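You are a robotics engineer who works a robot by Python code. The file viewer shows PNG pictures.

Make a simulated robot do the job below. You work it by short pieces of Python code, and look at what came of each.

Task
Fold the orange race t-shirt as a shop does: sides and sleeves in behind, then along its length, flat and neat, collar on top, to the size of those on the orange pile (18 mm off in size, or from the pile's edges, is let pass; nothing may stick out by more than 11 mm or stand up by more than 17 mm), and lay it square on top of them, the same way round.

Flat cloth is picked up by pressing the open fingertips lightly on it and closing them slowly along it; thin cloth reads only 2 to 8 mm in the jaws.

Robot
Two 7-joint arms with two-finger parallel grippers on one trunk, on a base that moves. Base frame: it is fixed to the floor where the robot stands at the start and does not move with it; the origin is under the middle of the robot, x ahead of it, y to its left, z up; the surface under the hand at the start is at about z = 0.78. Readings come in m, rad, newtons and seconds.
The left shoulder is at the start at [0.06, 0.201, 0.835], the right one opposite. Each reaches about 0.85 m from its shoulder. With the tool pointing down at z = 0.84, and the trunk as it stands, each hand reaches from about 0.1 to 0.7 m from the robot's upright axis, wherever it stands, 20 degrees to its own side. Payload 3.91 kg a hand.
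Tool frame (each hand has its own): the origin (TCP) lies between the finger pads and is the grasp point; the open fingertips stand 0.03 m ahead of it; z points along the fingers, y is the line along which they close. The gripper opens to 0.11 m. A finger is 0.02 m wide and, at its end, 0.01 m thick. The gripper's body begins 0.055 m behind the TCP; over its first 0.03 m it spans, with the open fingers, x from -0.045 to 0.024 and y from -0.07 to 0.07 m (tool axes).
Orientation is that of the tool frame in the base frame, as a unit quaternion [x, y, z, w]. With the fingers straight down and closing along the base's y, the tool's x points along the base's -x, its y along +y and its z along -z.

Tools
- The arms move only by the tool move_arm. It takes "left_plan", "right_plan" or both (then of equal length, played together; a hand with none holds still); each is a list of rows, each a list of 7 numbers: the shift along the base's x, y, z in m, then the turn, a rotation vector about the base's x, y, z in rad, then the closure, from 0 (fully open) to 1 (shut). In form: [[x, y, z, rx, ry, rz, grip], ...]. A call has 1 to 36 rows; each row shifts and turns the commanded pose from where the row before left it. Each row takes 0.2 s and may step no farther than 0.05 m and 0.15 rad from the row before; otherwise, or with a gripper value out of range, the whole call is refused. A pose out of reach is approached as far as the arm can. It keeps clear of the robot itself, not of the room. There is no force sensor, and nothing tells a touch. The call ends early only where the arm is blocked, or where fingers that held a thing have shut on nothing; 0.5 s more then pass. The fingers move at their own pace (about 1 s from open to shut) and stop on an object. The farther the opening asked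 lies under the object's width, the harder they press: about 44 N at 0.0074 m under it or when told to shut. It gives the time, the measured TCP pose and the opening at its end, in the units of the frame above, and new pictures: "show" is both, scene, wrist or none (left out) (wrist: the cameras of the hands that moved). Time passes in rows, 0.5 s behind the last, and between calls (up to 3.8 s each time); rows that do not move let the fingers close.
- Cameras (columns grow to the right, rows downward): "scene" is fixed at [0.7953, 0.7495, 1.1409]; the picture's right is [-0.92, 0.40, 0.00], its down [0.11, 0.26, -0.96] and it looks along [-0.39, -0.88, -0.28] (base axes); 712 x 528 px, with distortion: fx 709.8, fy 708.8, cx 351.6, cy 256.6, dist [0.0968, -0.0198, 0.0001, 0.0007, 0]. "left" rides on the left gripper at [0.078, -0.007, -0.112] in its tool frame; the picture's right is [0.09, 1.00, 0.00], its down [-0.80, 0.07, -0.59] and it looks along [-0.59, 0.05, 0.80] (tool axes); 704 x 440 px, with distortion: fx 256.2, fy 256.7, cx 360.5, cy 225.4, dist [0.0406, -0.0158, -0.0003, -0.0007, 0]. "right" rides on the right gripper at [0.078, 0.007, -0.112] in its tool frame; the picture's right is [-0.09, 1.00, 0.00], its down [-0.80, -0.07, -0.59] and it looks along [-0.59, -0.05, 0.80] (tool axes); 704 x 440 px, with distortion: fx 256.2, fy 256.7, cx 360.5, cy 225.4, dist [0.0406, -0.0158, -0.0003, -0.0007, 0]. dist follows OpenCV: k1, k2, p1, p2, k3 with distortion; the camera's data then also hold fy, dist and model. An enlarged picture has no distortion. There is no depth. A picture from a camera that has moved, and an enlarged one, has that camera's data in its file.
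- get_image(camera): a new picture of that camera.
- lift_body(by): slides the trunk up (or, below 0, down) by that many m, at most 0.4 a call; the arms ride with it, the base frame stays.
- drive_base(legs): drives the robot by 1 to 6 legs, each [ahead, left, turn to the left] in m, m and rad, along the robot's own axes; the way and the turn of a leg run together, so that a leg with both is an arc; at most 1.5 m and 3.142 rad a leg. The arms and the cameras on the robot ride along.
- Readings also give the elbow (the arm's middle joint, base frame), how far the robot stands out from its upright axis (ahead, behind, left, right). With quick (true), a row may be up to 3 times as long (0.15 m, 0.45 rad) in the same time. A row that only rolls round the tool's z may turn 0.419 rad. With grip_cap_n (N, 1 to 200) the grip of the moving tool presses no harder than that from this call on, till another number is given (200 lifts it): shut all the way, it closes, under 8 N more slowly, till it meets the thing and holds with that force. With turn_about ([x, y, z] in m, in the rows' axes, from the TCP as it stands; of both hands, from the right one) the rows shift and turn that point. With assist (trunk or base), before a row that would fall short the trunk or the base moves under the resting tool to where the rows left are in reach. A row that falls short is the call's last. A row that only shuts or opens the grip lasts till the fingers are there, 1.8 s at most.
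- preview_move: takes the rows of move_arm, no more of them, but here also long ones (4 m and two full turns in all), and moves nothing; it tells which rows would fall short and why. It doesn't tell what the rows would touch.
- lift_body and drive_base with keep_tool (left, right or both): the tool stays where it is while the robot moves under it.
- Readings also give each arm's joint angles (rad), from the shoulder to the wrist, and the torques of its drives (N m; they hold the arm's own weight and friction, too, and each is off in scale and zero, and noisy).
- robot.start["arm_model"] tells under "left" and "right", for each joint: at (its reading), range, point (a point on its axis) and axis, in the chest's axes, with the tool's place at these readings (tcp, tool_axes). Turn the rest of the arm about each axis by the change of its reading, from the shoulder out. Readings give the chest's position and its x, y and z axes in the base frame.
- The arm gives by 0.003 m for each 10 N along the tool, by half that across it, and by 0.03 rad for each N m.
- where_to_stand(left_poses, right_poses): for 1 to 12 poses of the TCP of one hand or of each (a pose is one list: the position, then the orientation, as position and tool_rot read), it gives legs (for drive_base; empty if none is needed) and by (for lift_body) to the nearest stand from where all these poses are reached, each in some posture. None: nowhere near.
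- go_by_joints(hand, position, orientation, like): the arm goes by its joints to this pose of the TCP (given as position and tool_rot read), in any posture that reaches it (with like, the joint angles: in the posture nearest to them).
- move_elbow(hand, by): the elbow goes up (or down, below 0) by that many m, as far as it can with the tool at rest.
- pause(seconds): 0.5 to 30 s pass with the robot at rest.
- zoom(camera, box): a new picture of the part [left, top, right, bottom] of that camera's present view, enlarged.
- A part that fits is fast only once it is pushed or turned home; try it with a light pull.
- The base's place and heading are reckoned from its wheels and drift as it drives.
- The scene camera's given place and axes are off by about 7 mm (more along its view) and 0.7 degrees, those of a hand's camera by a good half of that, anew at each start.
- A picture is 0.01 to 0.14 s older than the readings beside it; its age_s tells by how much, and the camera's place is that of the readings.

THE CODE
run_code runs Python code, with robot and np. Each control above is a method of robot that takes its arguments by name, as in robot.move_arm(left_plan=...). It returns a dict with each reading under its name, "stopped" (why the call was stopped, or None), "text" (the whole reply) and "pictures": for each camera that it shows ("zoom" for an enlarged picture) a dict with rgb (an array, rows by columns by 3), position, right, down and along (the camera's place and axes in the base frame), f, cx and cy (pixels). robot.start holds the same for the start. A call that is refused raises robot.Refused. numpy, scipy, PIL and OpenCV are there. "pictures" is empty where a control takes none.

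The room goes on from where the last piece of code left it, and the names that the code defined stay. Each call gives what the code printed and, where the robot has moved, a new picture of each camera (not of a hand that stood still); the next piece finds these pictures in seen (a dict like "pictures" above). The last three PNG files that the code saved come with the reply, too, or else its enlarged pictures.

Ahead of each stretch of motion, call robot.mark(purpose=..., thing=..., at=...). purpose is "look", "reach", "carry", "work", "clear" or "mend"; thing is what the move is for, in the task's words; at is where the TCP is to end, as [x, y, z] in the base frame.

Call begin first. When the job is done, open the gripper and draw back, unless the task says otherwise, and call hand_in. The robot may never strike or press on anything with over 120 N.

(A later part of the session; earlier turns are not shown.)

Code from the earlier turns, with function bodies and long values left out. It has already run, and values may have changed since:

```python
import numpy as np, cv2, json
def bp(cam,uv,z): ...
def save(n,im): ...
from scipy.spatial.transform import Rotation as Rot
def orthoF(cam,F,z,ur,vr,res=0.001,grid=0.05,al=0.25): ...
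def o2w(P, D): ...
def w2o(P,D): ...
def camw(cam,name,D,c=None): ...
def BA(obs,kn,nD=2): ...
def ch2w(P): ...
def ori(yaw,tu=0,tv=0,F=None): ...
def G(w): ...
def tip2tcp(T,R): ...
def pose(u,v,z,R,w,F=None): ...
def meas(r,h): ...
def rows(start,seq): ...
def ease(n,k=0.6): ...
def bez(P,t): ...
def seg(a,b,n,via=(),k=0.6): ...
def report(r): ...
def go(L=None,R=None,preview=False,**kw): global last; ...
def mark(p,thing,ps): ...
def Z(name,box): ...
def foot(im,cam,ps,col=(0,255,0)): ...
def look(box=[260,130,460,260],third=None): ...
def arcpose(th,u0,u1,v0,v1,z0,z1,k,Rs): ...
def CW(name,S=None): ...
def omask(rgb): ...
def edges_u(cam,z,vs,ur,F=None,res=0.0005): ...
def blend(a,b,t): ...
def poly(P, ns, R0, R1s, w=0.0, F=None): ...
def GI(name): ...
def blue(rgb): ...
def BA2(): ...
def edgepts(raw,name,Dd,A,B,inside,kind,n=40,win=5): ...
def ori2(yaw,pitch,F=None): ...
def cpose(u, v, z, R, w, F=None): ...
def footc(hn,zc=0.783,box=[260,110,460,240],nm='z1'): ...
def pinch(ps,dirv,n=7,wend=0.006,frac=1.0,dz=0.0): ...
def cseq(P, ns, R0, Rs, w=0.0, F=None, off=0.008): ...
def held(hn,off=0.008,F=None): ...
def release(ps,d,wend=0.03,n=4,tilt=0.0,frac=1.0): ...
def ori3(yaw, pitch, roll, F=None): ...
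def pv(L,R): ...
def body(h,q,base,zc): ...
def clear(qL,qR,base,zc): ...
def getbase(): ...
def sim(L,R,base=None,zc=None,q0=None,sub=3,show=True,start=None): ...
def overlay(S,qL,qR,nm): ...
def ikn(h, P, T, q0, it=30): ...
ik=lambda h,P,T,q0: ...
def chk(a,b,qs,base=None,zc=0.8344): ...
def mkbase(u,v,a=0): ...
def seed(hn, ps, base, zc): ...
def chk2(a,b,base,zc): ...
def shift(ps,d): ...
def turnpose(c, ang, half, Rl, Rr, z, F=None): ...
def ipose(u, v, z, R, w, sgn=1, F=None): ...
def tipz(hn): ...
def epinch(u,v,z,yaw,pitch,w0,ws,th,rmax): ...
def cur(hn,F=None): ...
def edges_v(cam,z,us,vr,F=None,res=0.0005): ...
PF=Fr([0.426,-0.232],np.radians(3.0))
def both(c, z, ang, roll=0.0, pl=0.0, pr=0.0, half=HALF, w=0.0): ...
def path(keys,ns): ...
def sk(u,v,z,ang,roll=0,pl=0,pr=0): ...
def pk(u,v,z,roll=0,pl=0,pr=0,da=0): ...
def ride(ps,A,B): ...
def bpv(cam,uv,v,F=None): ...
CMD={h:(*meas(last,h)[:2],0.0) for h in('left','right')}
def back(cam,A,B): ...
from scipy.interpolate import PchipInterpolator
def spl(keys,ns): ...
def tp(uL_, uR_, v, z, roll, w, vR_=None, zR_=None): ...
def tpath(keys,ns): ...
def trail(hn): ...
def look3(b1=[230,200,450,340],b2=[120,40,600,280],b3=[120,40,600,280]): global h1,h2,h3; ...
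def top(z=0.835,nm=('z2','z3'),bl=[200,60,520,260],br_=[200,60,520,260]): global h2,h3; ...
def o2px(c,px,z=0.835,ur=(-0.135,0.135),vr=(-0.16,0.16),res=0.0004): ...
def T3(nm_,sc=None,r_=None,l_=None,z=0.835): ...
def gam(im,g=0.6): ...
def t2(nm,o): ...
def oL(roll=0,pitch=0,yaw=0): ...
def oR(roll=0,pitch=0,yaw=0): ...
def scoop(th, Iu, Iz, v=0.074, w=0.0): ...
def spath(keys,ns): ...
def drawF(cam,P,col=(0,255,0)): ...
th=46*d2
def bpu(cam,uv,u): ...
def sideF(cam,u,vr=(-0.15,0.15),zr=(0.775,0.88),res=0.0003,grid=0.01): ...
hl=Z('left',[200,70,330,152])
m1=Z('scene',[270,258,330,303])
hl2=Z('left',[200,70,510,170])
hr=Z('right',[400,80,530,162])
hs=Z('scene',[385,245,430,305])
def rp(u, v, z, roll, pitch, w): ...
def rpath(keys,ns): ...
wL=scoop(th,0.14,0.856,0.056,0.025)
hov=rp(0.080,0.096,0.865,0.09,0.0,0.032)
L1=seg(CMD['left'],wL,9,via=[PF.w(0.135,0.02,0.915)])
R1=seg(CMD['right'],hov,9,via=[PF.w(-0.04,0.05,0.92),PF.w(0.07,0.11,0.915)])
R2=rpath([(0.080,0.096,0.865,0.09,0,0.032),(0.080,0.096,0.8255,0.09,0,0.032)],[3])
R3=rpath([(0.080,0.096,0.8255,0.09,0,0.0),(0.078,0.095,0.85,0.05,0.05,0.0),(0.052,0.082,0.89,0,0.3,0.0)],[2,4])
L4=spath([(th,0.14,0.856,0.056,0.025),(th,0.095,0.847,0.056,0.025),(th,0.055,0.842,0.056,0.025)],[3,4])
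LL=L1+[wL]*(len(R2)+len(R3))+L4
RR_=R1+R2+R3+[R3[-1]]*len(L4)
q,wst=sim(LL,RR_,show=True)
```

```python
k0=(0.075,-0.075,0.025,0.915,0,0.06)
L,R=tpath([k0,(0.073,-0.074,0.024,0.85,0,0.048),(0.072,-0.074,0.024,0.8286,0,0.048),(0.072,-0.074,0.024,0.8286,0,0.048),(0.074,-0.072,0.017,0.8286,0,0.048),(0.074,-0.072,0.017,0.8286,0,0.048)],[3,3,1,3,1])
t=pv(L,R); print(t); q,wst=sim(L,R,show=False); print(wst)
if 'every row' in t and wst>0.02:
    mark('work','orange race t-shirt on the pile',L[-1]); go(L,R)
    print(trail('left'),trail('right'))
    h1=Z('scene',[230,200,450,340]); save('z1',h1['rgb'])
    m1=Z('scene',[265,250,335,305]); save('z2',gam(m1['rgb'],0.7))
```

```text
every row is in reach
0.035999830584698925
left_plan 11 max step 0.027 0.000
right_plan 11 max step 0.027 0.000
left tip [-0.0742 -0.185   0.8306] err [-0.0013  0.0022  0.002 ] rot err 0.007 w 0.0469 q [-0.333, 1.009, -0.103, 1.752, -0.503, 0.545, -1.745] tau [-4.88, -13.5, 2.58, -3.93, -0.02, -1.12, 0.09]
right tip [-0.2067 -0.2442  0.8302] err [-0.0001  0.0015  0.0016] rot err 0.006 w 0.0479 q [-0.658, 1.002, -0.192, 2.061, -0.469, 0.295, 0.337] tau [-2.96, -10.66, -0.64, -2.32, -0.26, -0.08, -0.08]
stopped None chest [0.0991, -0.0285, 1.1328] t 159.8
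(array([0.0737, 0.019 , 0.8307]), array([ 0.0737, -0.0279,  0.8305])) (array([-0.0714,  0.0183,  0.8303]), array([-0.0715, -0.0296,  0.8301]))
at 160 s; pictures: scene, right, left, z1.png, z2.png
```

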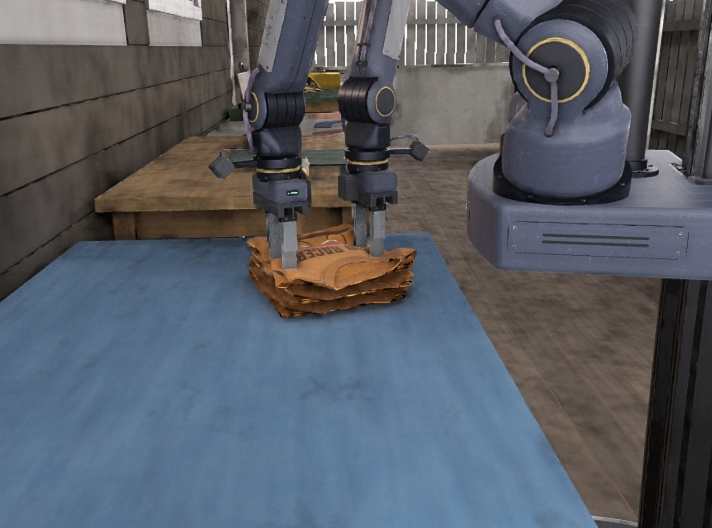

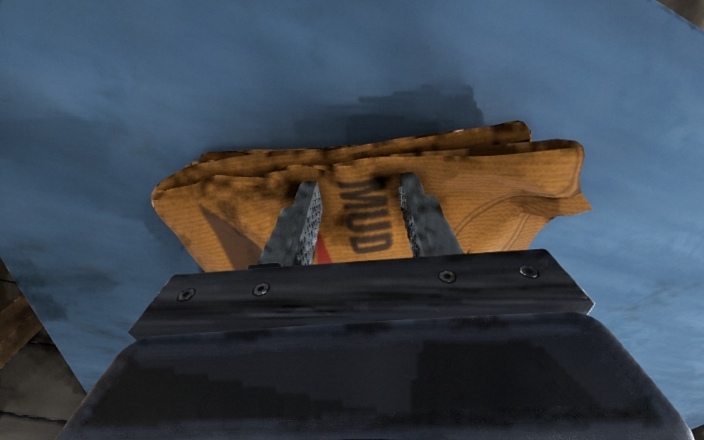

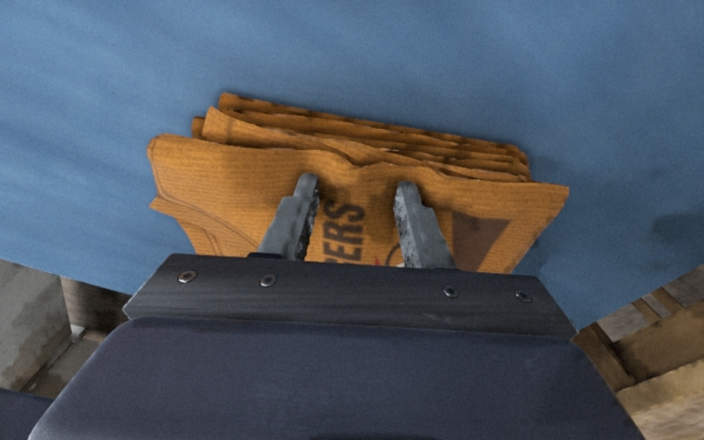

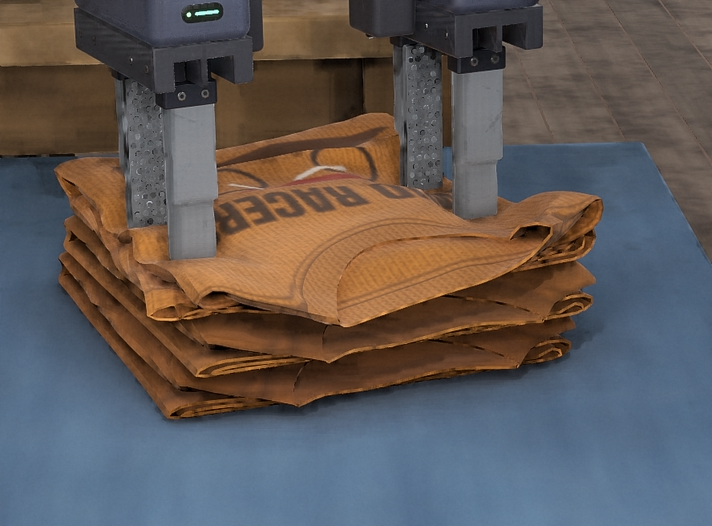

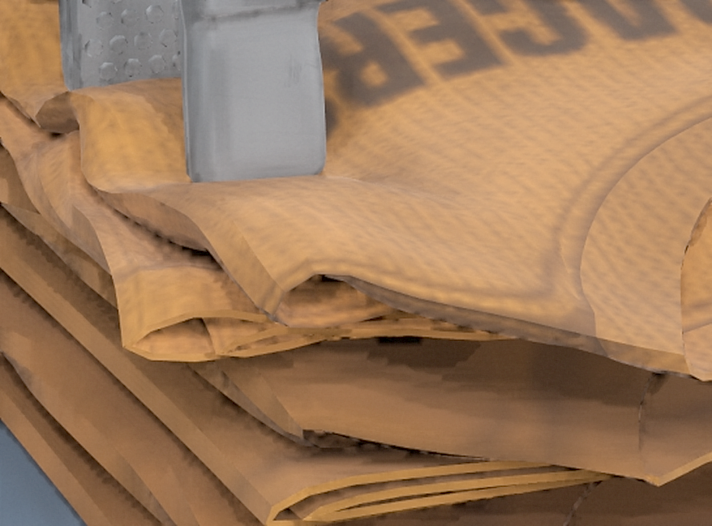

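```python
wL=scoop(th,0.142,0.856,0.050,0.025)
hov=rp(0.081,0.090,0.868,0.09,0.0,0.032)
uL_,uR_=tp(0.074,-0.072,0.017,0.848,0,0.048)
L=seg(CMD['left'],uL_,2,k=0)+seg(uL_,wL,9,via=[PF.w(0.076,-0.005,0.885),PF.w(0.14,0.03,0.90)],k=0.3)
R=seg(CMD['right'],uR_,2,k=0)+seg(uR_,hov,9,via=[PF.w(-0.072,0.0,0.89),PF.w(0.02,0.09,0.91)],k=0.3)
for a_,b_ in zip(L,R): print(np.round(PF.l(a_[0]),3),round(a_[2],3),np.round(PF.l(b_[0]),3))
t=pv(L,R); print(t); q,wst=sim(L,R,show=False); print(wst)
if 'every row' in t and wst>0.02:
    mark('reach','far shoulder of the orange race t-shirt',hov); go(L,R)
    h1=Z('scene',[230,200,450,340]); save('z1',h1['rgb'])
    m1=Z('scene',[260,245,340,305]); m2=Z('left',[200,110,480,285]); m3=Z('right',[220,130,500,305])
    save('z2',gam(m1['rgb'],0.7)); save('z3',np.vstack([gam(m2['rgb'],0.6),gam(m3['rgb'],0.6)]))
```

```text
[ 0.074 -0.007  0.838] 0.048 [-0.072 -0.007  0.838]
[ 0.074 -0.007  0.848] 0.048 [-0.072 -0.007  0.848]
[ 0.076 -0.006  0.857] 0.046 [-0.07  -0.003  0.859]
[ 0.081 -0.002  0.867] 0.044 [-0.063  0.005  0.87 ]
[0.09  0.003 0.875] 0.041 [-0.049  0.019  0.88 ]
[0.102 0.01  0.88 ] 0.038 [-0.03   0.037  0.887]
[0.116 0.019 0.882] 0.035 [-0.006  0.056  0.891]
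[0.128 0.028 0.879] 0.032 [0.019 0.074 0.89 ]
[0.138 0.037 0.871] 0.029 [0.043 0.09  0.885]
[0.145 0.044 0.861] 0.027 [0.064 0.1   0.877]
[0.149 0.05  0.849] 0.025 [0.081 0.106 0.867]
every row is in reach
0.035990438576036246
left_plan 11 max step 0.018 0.102
right_plan 11 max step 0.031 0.011
left tip [-0.0272 -0.1053  0.8483] err [-0.0001 -0.0004 -0.0005] rot err 0.005 w 0.0267 q [0.302, 1.239, 0.246, 1.063, -0.134, 1.484, -2.45] tau [-6.02, -18.6, 3.67, -3.01, 0.47, 0.54, 0.1]
right tip [-0.1118 -0.0812  0.8661] err [-0.0001 -0.0003 -0.0004] rot err 0.003 w 0.033 q [-0.894, 1.225, -0.082, 1.428, -0.337, 0.806, 0.45] tau [-4.35, -15.91, 1.13, -4.58, 0.01, 0.14, -0.06]
stopped None chest [0.1009, -0.0288, 1.1327] t 167.5
at 168 s; pictures: scene, right, left, z1.png, z2.png, z3.png
```

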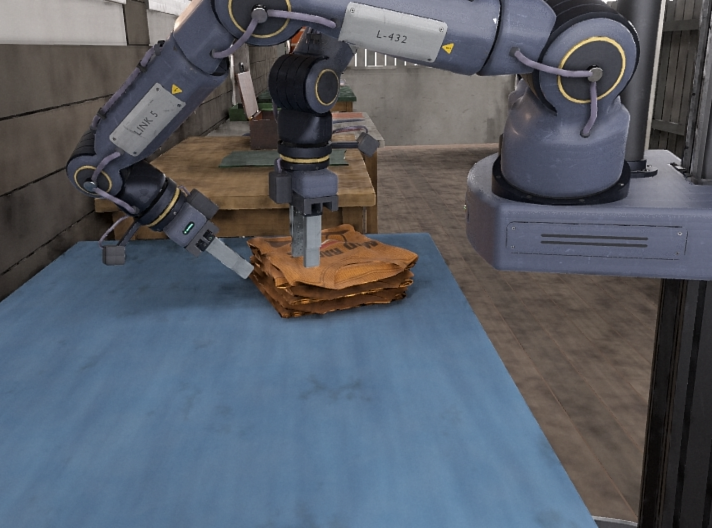

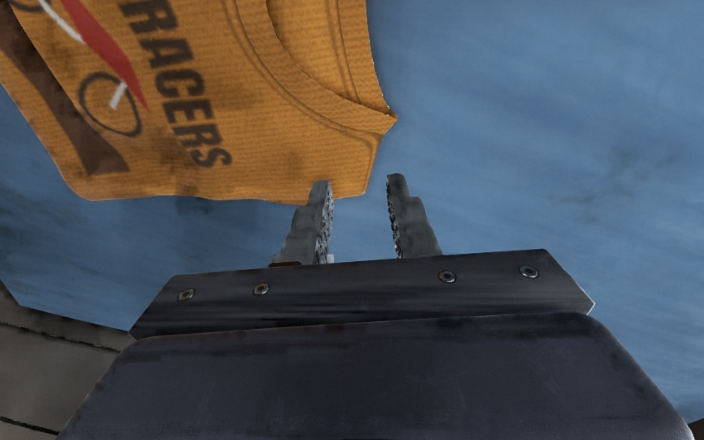

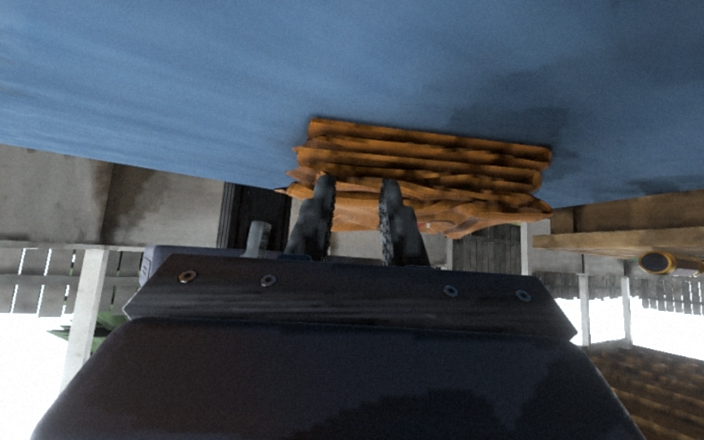

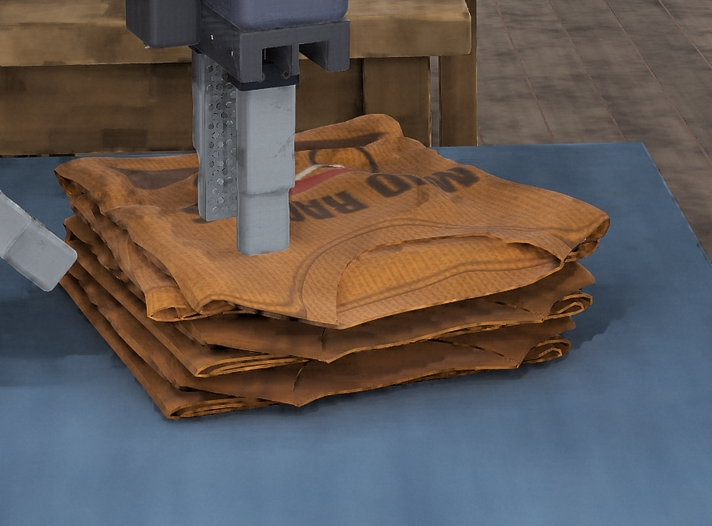

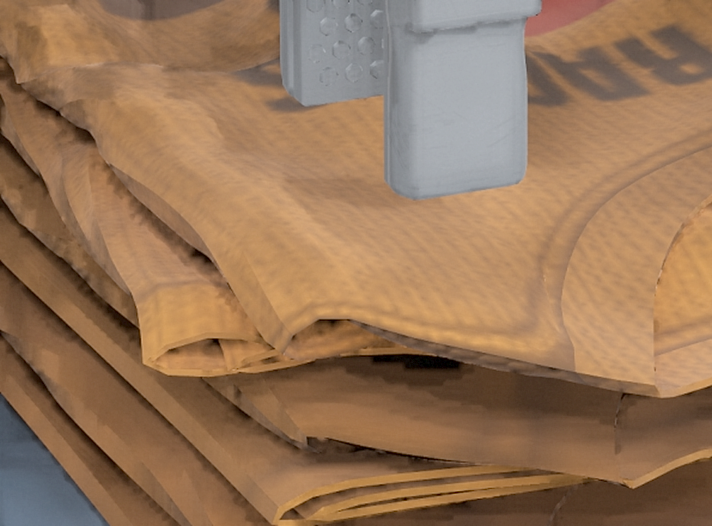

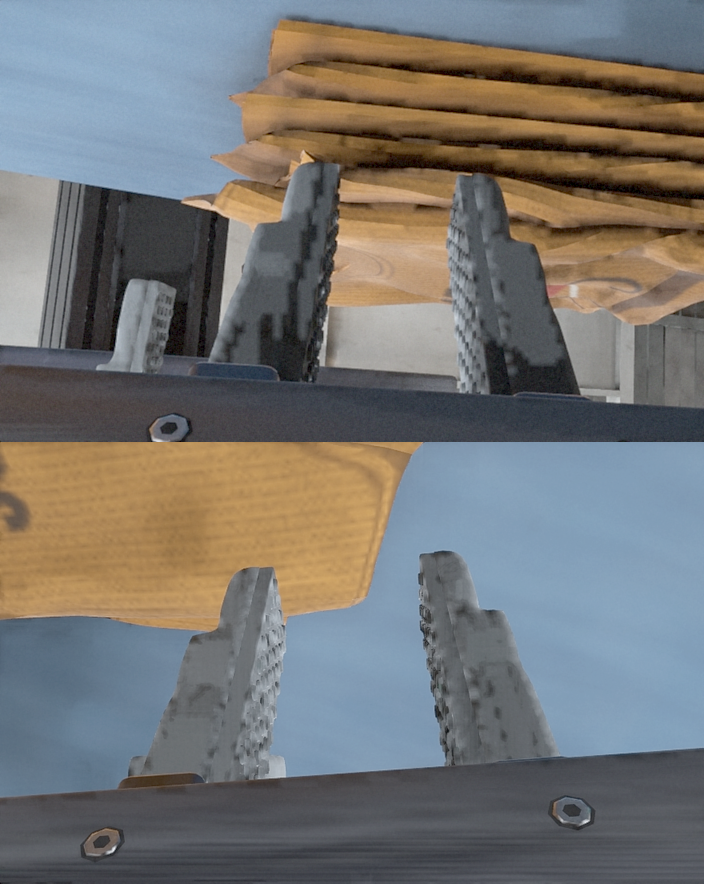

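```python
t2('shoulder corner',[(m1,(318,320)),(m3,(367,150))])
for z in (0.832,0.837): print(z,np.round(PF.l(bp(m3,np.array([[352,165],[368,150],[385,80],[400,35]]),z)),4).tolist())
t2('hem tip',[(m1,(145,362)),(m2,(305,152))])
for z in (0.822,0.825): print('hem',z,np.round(PF.l(bp(m1,np.array([[145,362],[175,374],[280,366],[380,353]]),z)),4).tolist())
t2('collar tip',[(m1,(658,396)),(m2,(182,201))])
m4=Z('right',[0,0,420,260]); save('z1',orthoF(m4,PF,0.838,(-0.02,0.13),(-0.15,0.15),res=0.0003,grid=0.02,al=0.15))
```

```text
shoulder corner [0.0948 0.1072 0.8382] [[3.3, 1.6], [-0.8, 1.8]]
0.832 [[0.1026, 0.1017, 0.832], [0.0976, 0.1071, 0.832], [0.0757, 0.1135, 0.832], [0.0632, 0.1183, 0.832]]
0.837 [[0.0998, 0.1024, 0.837], [0.0949, 0.1076, 0.837], [0.0736, 0.1139, 0.837], [0.0615, 0.1185, 0.837]]
hem tip [0.1134 0.0766 0.8255] [[0.0, -0.2], [-0.0, -0.1]]
hem 0.822 [[0.1101, 0.0669, 0.822], [0.1079, 0.0748, 0.822], [0.0916, 0.079, 0.822], [0.0749, 0.0806, 0.822]]
hem 0.825 [[0.113, 0.0753, 0.825], [0.1108, 0.0832, 0.825], [0.0946, 0.0874, 0.825], [0.0782, 0.0889, 0.825]]
collar tip [0.0481 0.1304 0.8263] [[0.7, -4.4], [-0.4, -1.8]]
at 168 s; pictures: z1.png
```

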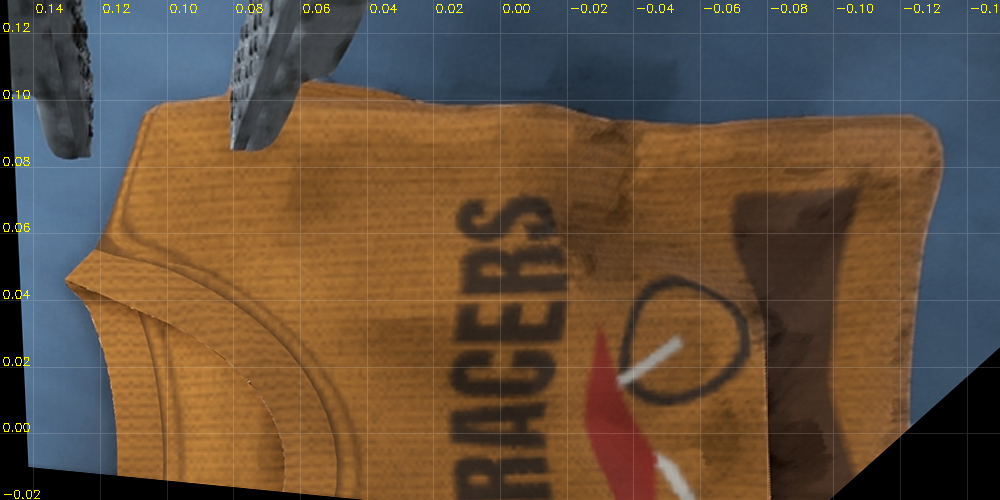

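```python
def rpg(u,v,z,roll,pitch,weff,w):
    T,R_,_=rp(u,v,z,roll,pitch,weff); return (T,R_,w)
R=rpath([(0.081,0.090,0.868,0.09,0,0.032),(0.081,0.0945,0.84,0.12,0,0.029),(0.081,0.0945,0.8265,0.13,0,0.029)],[2,2])
mark('reach','far shoulder of the orange race t-shirt',R[-1])
R+=[rpg(0.081,0.0945+dv,z_,0.13,0,we,w_) for dv,z_,we,w_ in ((0,0.8265,0.029,0.023),(0.0005,0.8262,0.023,0.017),(0.001,0.826,0.017,0.011),(0.0015,0.8258,0.011,0.005),(0.002,0.8258,0.006,0.0),(0.002,0.8258,0.004,0.0),(0.002,0.8258,0.004,0.0))]
R+=[rpg(0.081,0.0965,0.835,0.12,0.02,0.004,0.0),rpg(0.080,0.0965,0.85,0.1,0.05,0.004,0.0)]
t=pv(None,R); print(t); q,wst=sim([CMD['left']]*len(R),R,show=False); print(wst)
if 'every row' in t and wst>0.02:
    go(None,R)
    m1=Z('scene',[260,235,350,305]); m2=Z('left',[200,110,480,285]); m3=Z('right',[220,70,500,245])
    save('z2',gam(m1['rgb'],0.7)); save('z3',np.vstack([gam(m2['rgb'],0.6),gam(m3['rgb'],0.6)]))
```

```text
every row is in reach
0.05076789961271613
right_plan 13 max step 0.017 0.036
left tip [-0.0272 -0.1057  0.8486] err [-0.0002 -0.0007 -0.0002] rot err 0.005 w 0.0267 q [0.302, 1.239, 0.246, 1.061, -0.134, 1.485, -2.45] tau [-5.81, -18.14, 3.52, -3.44, 0.48, 0.61, 0.09]
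right tip [-0.11   -0.0887  0.8499] err [-0.0004 -0.0005  0.0001] rot err 0.006 w 0.0018 q [-0.909, 1.234, -0.12, 1.489, -0.361, 0.686, 0.485] tau [-3.99, -15.7, 0.96, -4.45, 0.02, 0.05, -0.05]
stopped None chest [0.1006, -0.0288, 1.1327] t 175.6
at 176 s; pictures: scene, right, z2.png, z3.png
```

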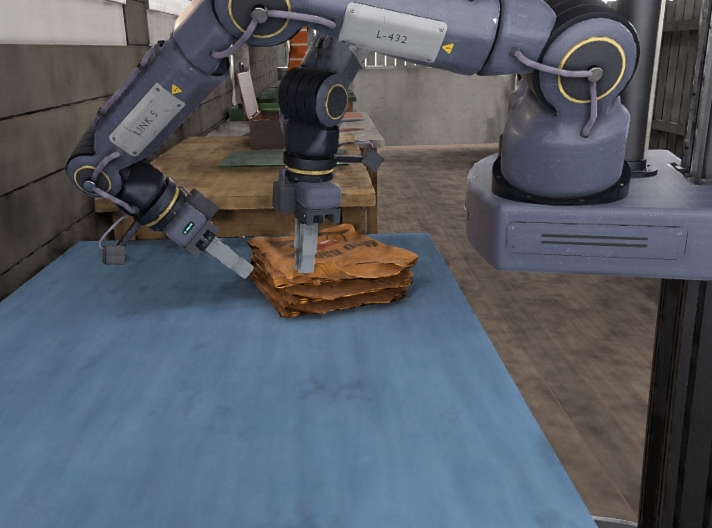

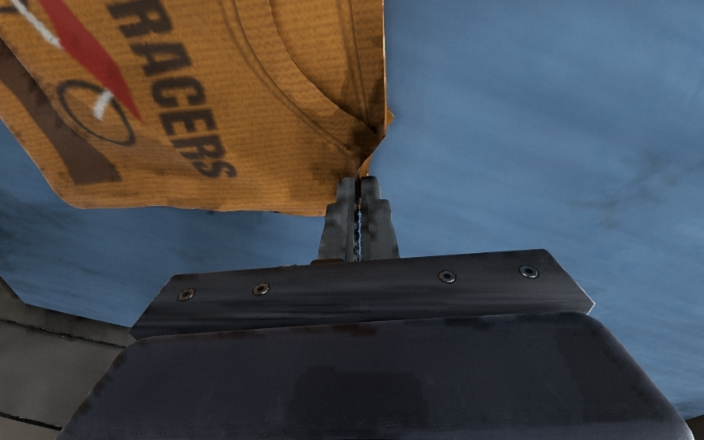

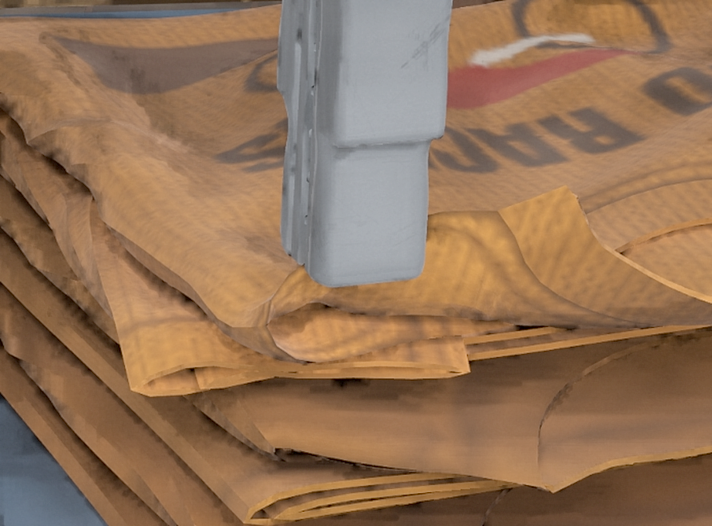

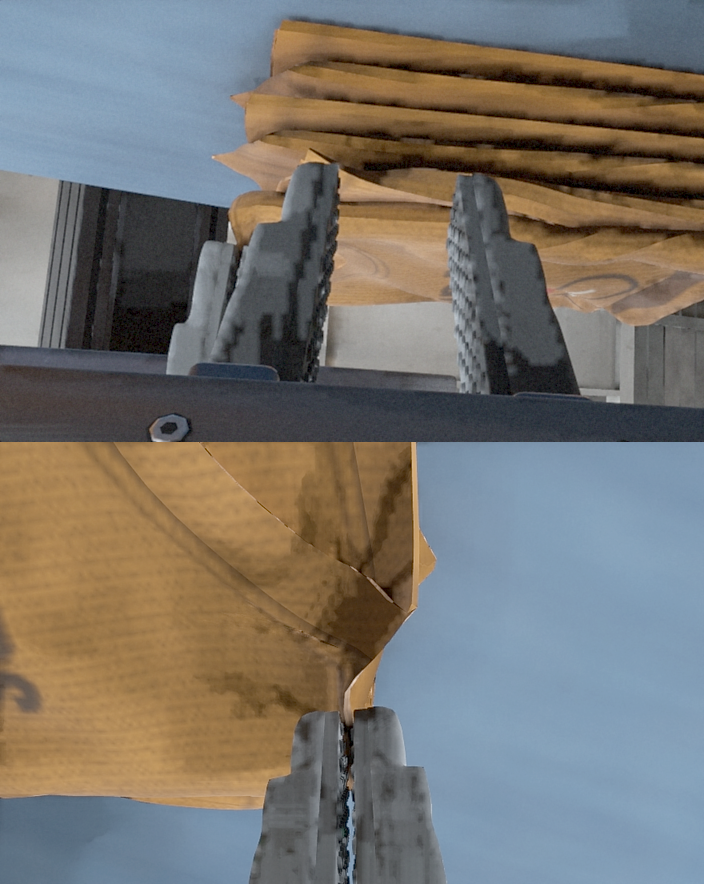

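```python
kk=[(0.080,0.0965,0.85,0.1,0.05,0.004),(0.074,0.093,0.874,0.07,0.16,0.004),(0.054,0.084,0.90,0.05,0.32,0.004)]
R=[(T,R_,0.0) for T,R_,w in rpath(kk,[2,3])]
t=pv(None,R); print(t); q,wst=sim([CMD['left']]*len(R),R,show=False); print(wst)
if 'every row' in t and wst>0.02:
    mark('work','far shoulder of the orange race t-shirt',R[-1]); go(None,R)
    h1=Z('scene',[230,200,450,340]); save('z1',h1['rgb'])
    m1=Z('scene',[260,230,360,305]); m2=Z('left',[220,110,500,285])
    save('z2',drawF(m1,[('.11',(0.11,0.08,0.8228)),('.09',(0.09,0.08,0.8228)),('.05',(0.05,0.08,0.8228)),('.03',(0.03,0.08,0.8228)),('z.84',(0.09,0.08,0.84))])); save('z3',sideF(m2,0.10,vr=(-0.08,0.13),zr=(0.80,0.90),res=0.00025))
```

```text
every row is in reach
0.05210649621102144
right_plan 5 max step 0.014 0.058
left tip [-0.027  -0.1054  0.8484] err [ 0.0001 -0.0004 -0.0004] rot err 0.005 w 0.0267 q [0.302, 1.241, 0.246, 1.059, -0.134, 1.485, -2.45] tau [-6.19, -17.97, 3.69, -3.31, 0.46, 0.6, 0.09]
right tip [-0.1281 -0.1095  0.9   ] err [0.0003 0.0005 0.0001] rot err 0.003 w 0.0018 q [-1.042, 1.0, -0.264, 1.869, -0.433, 0.279, 0.607] tau [-3.2, -12.72, 0.35, -3.77, 0.04, -0.22, -0.03]
stopped None chest [0.1005, -0.0287, 1.1327] t 177.2
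at 177 s; pictures: scene, right, z1.png, z2.png, z3.png
```

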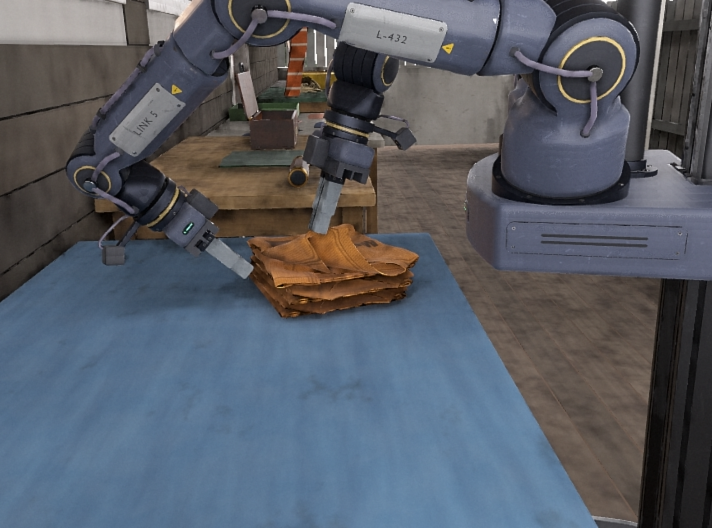

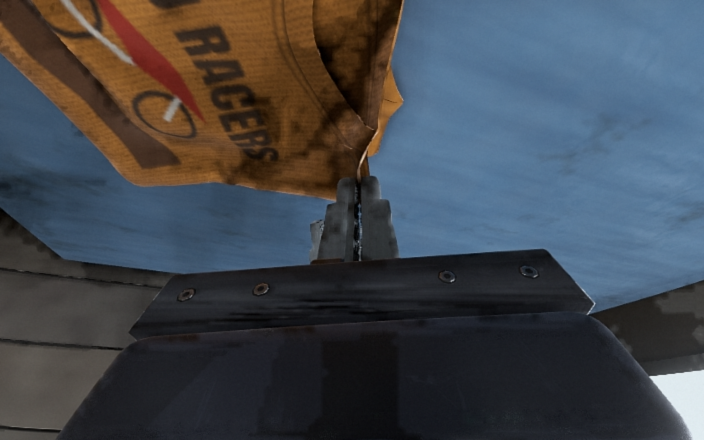

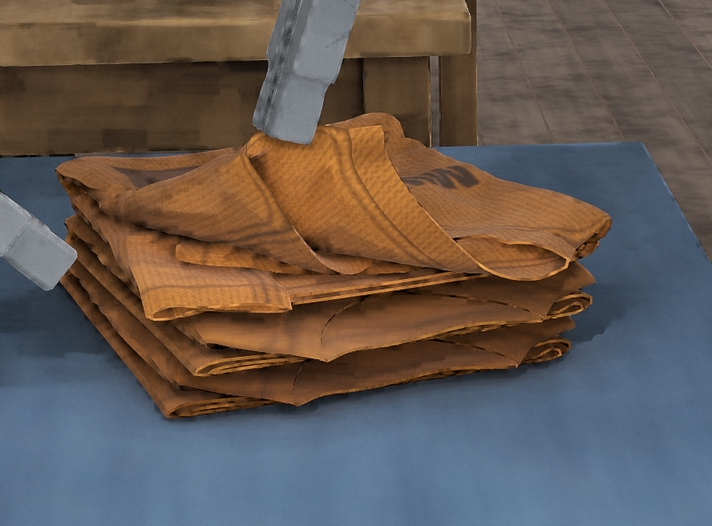

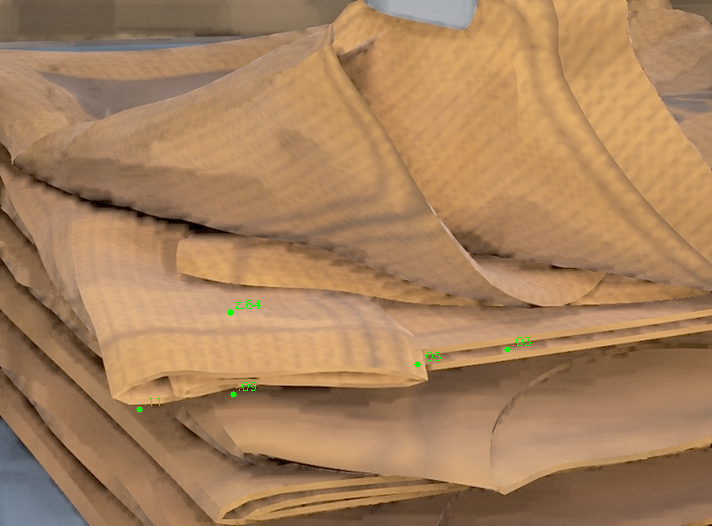

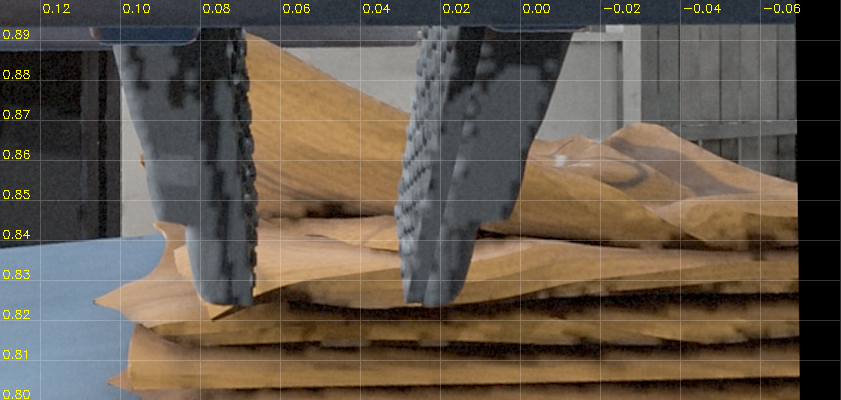

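```python
print('sleeve corner',np.round(PF.l(bp(m1,np.array([[178,272],[183,238]]),0.833)),3).tolist(),'flap tip',np.round(PF.l(bp(m1,np.array([[427,372],[380,300]]),0.828)),3).tolist())
def ok_(Ou,Oz,v=0.063,w=0.013,t_=None):
    t_=t_ or th; return (t_,Ou-0.02*np.cos(t_),Oz+0.02*np.sin(t_),v,w)
L=spath([(th,0.142,0.856,0.05,0.025),ok_(0.122,0.843,0.06,0.015),ok_(0.106,0.834),ok_(0.103,0.8272),ok_(0.080,0.8268)],[2,2,2,5])
t=pv(L,None); print(t); q,wst=sim(L,[CMD['right']]*len(L),show=False); print(wst)
if 'every row' in t and wst>0.02:
    mark('work','far side flap of the orange race t-shirt',L[-1]); go(L,None)
    m1=Z('scene',[260,230,360,305]); m2=Z('left',[220,110,500,285])
    PP=[('.11',(0.11,0.08,0.8228)),('.09',(0.09,0.08,0.8228)),('.05',(0.05,0.08,0.8228)),('.03',(0.03,0.08,0.8228))]
    save('z2',drawF(m1,PP)); save('z3',gam(m2['rgb'],0.6))
```

```text
sleeve corner [[0.082, 0.028, 0.833], [0.072, 0.006, 0.833]] flap tip [[0.056, 0.1, 0.828], [0.046, 0.052, 0.828]]
every row is in reach
0.0339949772930738
left_plan 11 max step 0.021 0.000
left tip [-0.1015 -0.1242  0.8342] err [ 0.0003 -0.0008  0.0002] rot err 0.006 w 0.0117 q [0.311, 1.161, 0.26, 1.401, -0.134, 1.229, -2.403] tau [-5.72, -16.32, 4.11, -2.09, 0.55, 0.56, 0.15]
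right tip [-0.1286 -0.1102  0.8995] err [-0.0002 -0.0002 -0.0004] rot err 0.004 w 0.0018 q [-1.04, 1.0, -0.264, 1.871, -0.431, 0.279, 0.606] tau [-3.64, -13.17, 0.12, -3.91, -0.03, -0.29, 0.01]
stopped None chest [0.1005, -0.0287, 1.1327] t 180.0
at 180 s; pictures: scene, left, z2.png, z3.png
```

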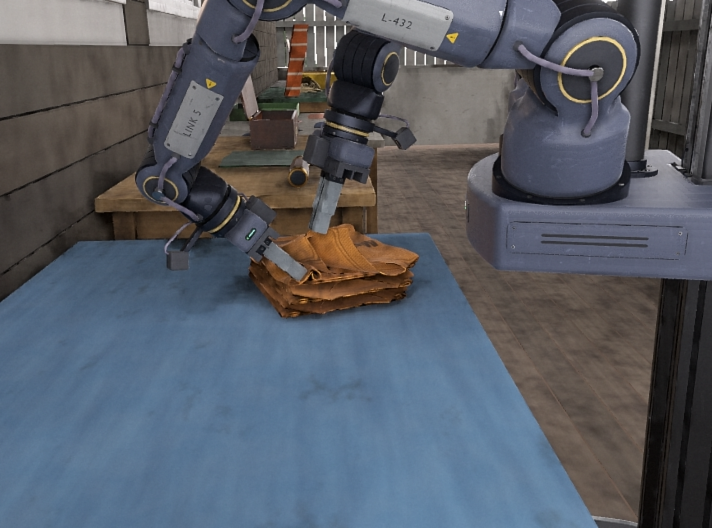

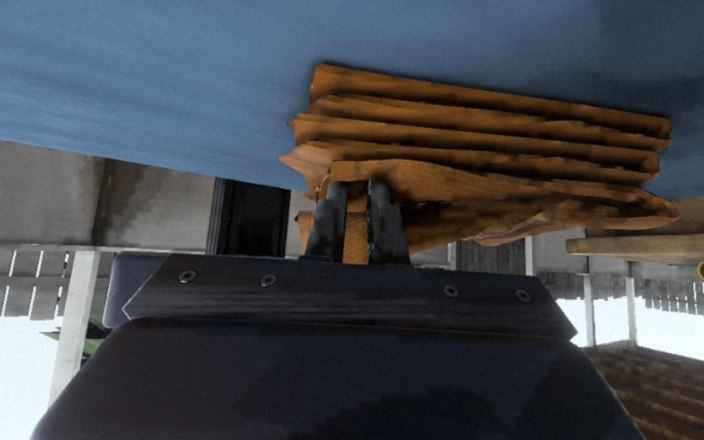

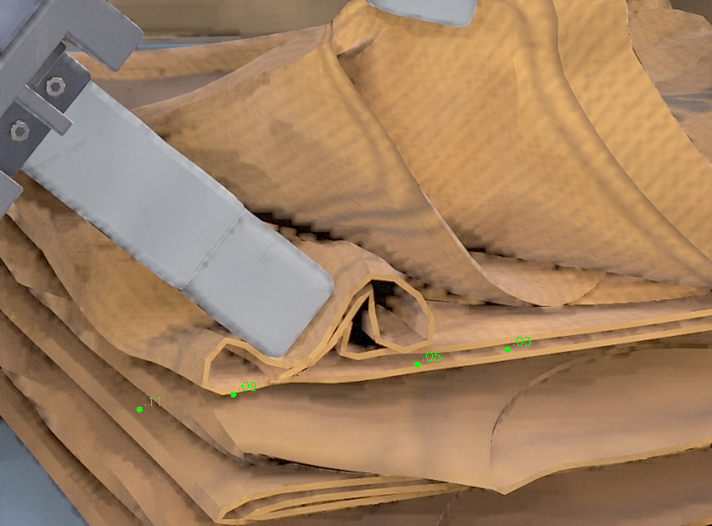

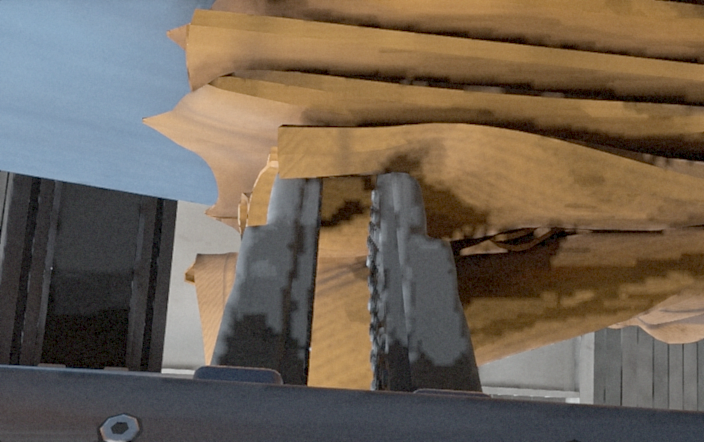

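```python
m5=Z('scene',[283,258,329,292]); save('z1',drawF(m5,[('.09',(0.09,0.083,0.8228)),('.07',(0.07,0.083,0.8228)),('.05',(0.05,0.083,0.8228)),('z.84',(0.07,0.083,0.84))]))
hs=Z('scene',[385,245,430,305]); save('z2',gam(hs['rgb'],0.7))
```

```text
at 180 s; pictures: z1.png, z2.png
```

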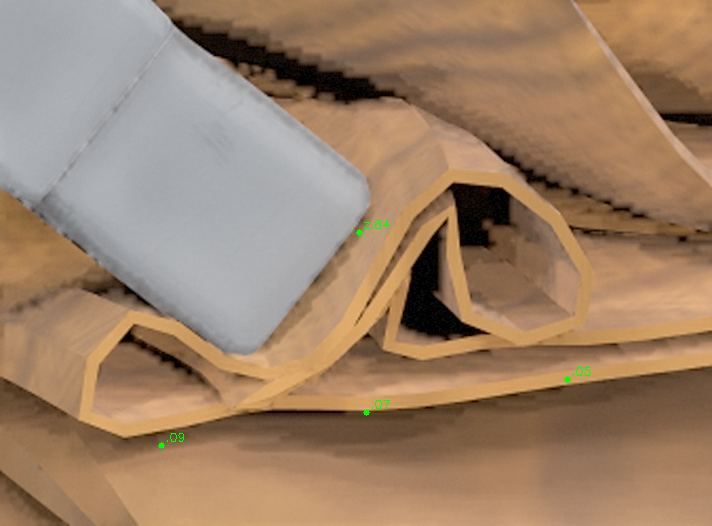

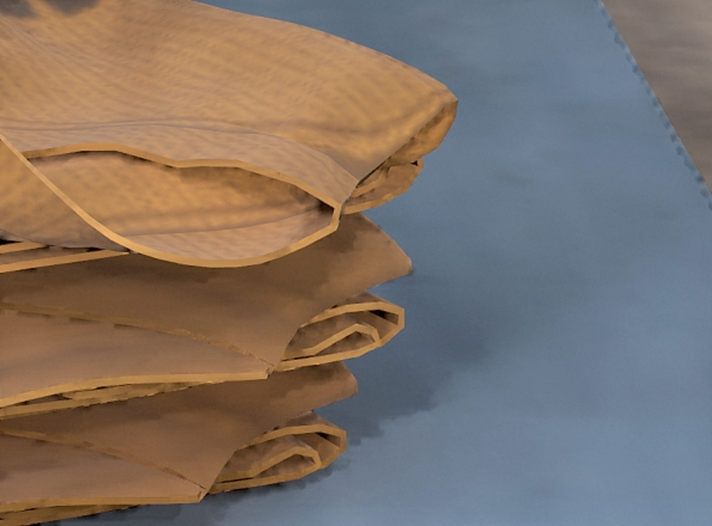

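```python
L=spath([ok_(0.080,0.8268),ok_(0.076,0.830),ok_(0.070,0.8315),ok_(0.052,0.8308)],[1,1,4])
kk2=[kk[-1],(0.045,0.081,0.902,0.05,0.42,0.004)]
R=[(T,R_,0.0) for T,R_,w in rpath(kk2,[4])]; R+= [R[-1]]*(len(L)-len(R))
t=pv(L,R); print(t); q,wst=sim(L,R,show=False); print(wst)
if 'every row' in t and wst>0.02:
    mark('work','far side flap of the orange race t-shirt',L[-1]); go(L,R)
    m1=Z('scene',[260,230,360,305]); m2=Z('left',[220,110,500,285])
    save('z2',drawF(m1,PP)); save('z3',gam(m2['rgb'],0.6))
    m5=Z('scene',[283,252,343,296]); save('z1',drawF(m5,[('.09',(0.09,0.083,0.8228)),('.07',(0.07,0.083,0.8228)),('.05',(0.05,0.083,0.8228)),('.03',(0.03,0.083,0.8228)),('z.84',(0.07,0.083,0.84))]))
```

```text
every row is in reach
0.019113197893570206
at 180 s; pictures: scene
```

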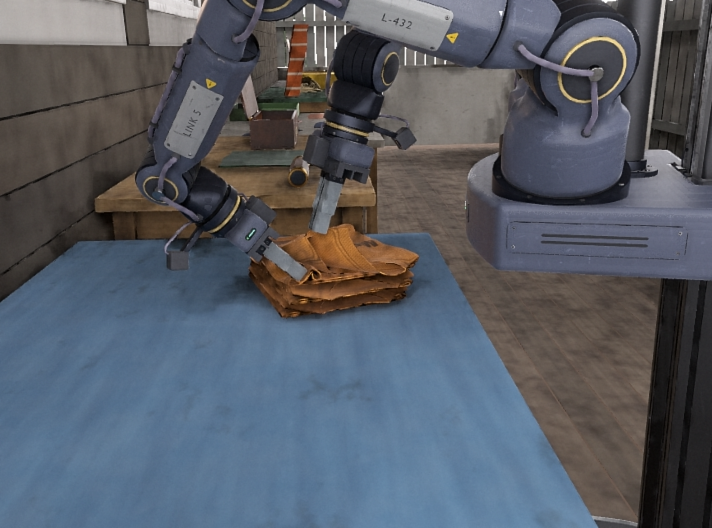

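```python
kk2=[kk[-1],(0.041,0.081,0.903,0.05,0.42,0.004)]
R=[(T,R_,0.0) for T,R_,w in rpath(kk2,[4])]; R+= [R[-1]]*(len(L)-len(R))
t=pv(L,R); print(t); q,wst=sim(L,R,show=False); print(wst)
if 'every row' in t and wst>0.02:
    mark('work','far side flap of the orange race t-shirt',L[-1]); go(L,R)
    m1=Z('scene',[260,230,360,305]); m2=Z('left',[220,110,500,285])
    save('z2',drawF(m1,PP)); save('z3',gam(m2['rgb'],0.6))
    P5=[('.09',(0.09,0.083,0.8228)),('.07',(0.07,0.083,0.8228)),('.05',(0.05,0.083,0.8228)),('.03',(0.03,0.083,0.8228)),('z.84',(0.07,0.083,0.84))]
    m5=Z('scene',[283,252,343,296]); save('z1',drawF(m5,P5))
```

```text
every row is in reach
0.02234245042714406
left_plan 6 max step 0.006 0.000
right_plan 6 max step 0.004 0.025
left tip [-0.1272 -0.1348  0.838 ] err [ 0.0002 -0.0002  0.    ] rot err 0.006 w 0.0117 q [0.283, 1.127, 0.246, 1.508, -0.106, 1.15, -2.391] tau [-5.29, -15.71, 3.98, -1.5, 0.48, 0.58, 0.11]
right tip [-0.1389 -0.1184  0.9026] err [ 0.0002 -0.0005 -0.0003] rot err 0.004 w 0.0018 q [-1.161, 0.993, -0.391, 2.0, -0.438, 0.075, 0.672] tau [-3.07, -12.64, -0.53, -3.5, 0.0, -0.32, 0.0]
stopped None chest [0.1004, -0.0287, 1.1325] t 181.7
at 182 s; pictures: scene, right, left, z2.png, z3.png, z1.png
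```

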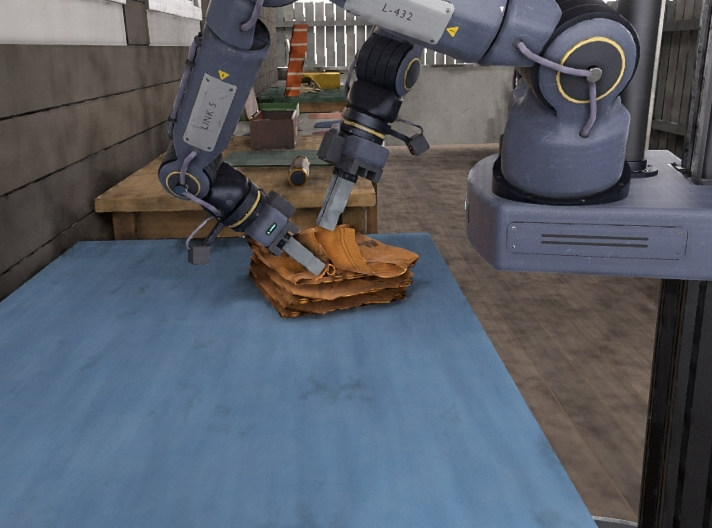

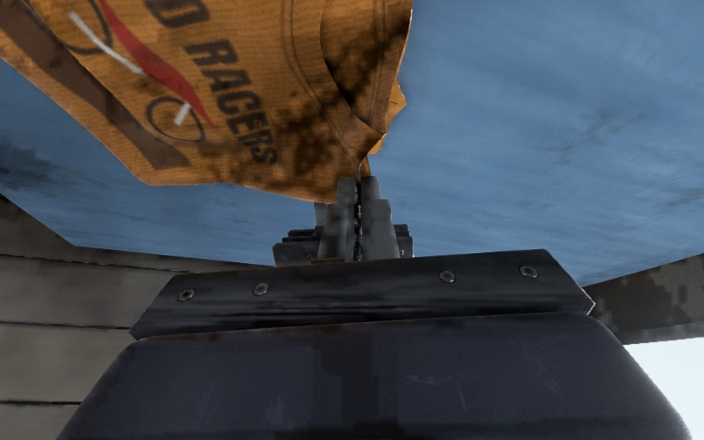

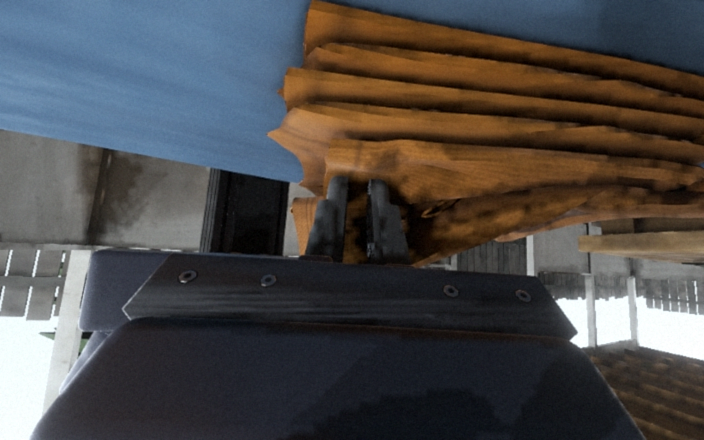

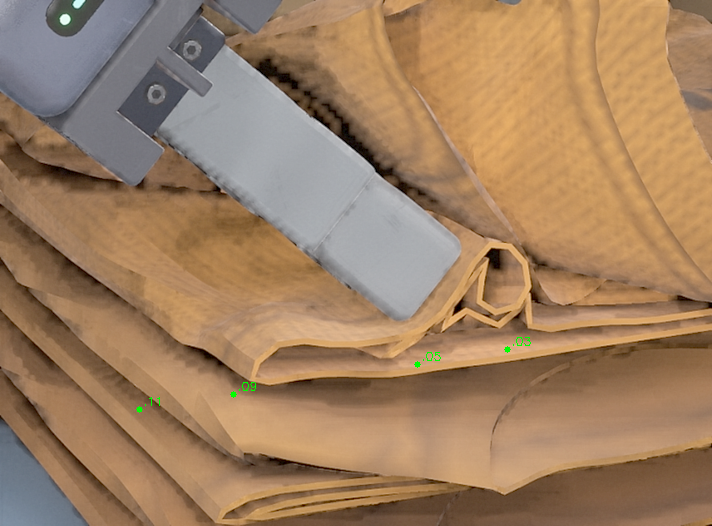

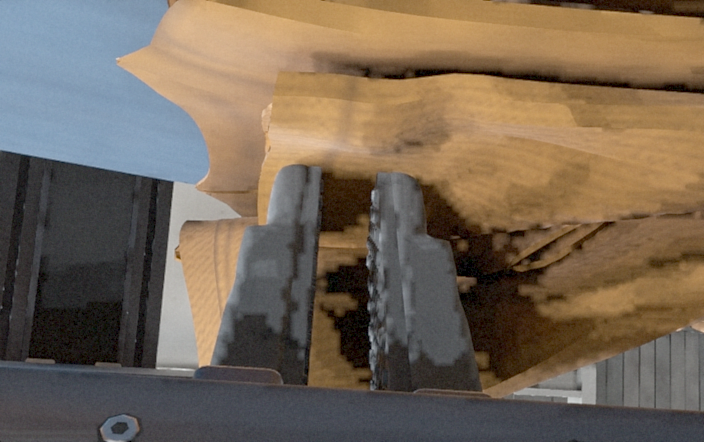

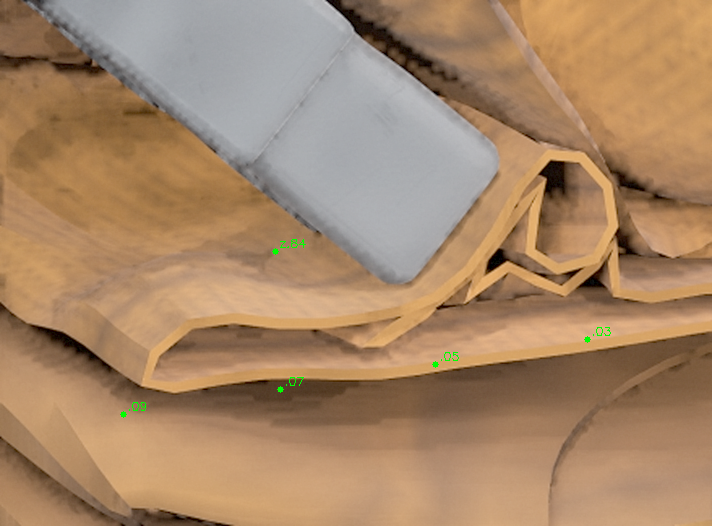

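```python
L=spath([ok_(0.052,0.8308),ok_(0.052,0.836),ok_(0.050,0.843)],[2,3])
kk3=[kk2[-1],(0.037,0.080,0.908,0.05,0.42,0.004)]
R=[(T,R_,0.0) for T,R_,w in rpath(kk3,[4])]; R+= [R[-1]]*(len(L)-len(R))
t=pv(L,R); print(t); q,wst=sim(L,R,show=False); print(wst)
if 'every row' in t and wst>0.015:
    mark('work','far side flap of the orange race t-shirt',L[-1]); go(L,R)
    h1=Z('scene',[230,200,450,340]); save('z2',h1['rgb']); m2=Z('left',[220,90,500,265]); save('z3',gam(m2['rgb'],0.6))
    P5=[('.11',(0.11,0.083,0.8228))]+P5
    m5=Z('scene',[272,245,344,298]); save('z1',drawF(m5,P5))
```

```text
every row is in reach
0.018721564483078882
left_plan 5 max step 0.003 0.000
right_plan 5 max step 0.002 0.000
left tip [-0.1292 -0.1359  0.8504] err [ 0.0001 -0.0004  0.0002] rot err 0.006 w 0.0117 q [0.278, 1.096, 0.255, 1.531, -0.099, 1.159, -2.379] tau [-5.52, -15.72, 4.11, -1.95, 0.5, 0.62, 0.11]
right tip [-0.1429 -0.1204  0.9076] err [-0.0005  0.0001 -0.0003] rot err 0.004 w 0.0018 q [-1.169, 0.974, -0.394, 2.018, -0.436, 0.08, 0.67] tau [-2.61, -12.06, -0.4, -3.51, 0.0, -0.33, -0.01]
stopped None chest [0.1003, -0.0288, 1.1325] t 183.1
at 183 s; pictures: scene, right, left, z2.png, z3.png, z1.png
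```

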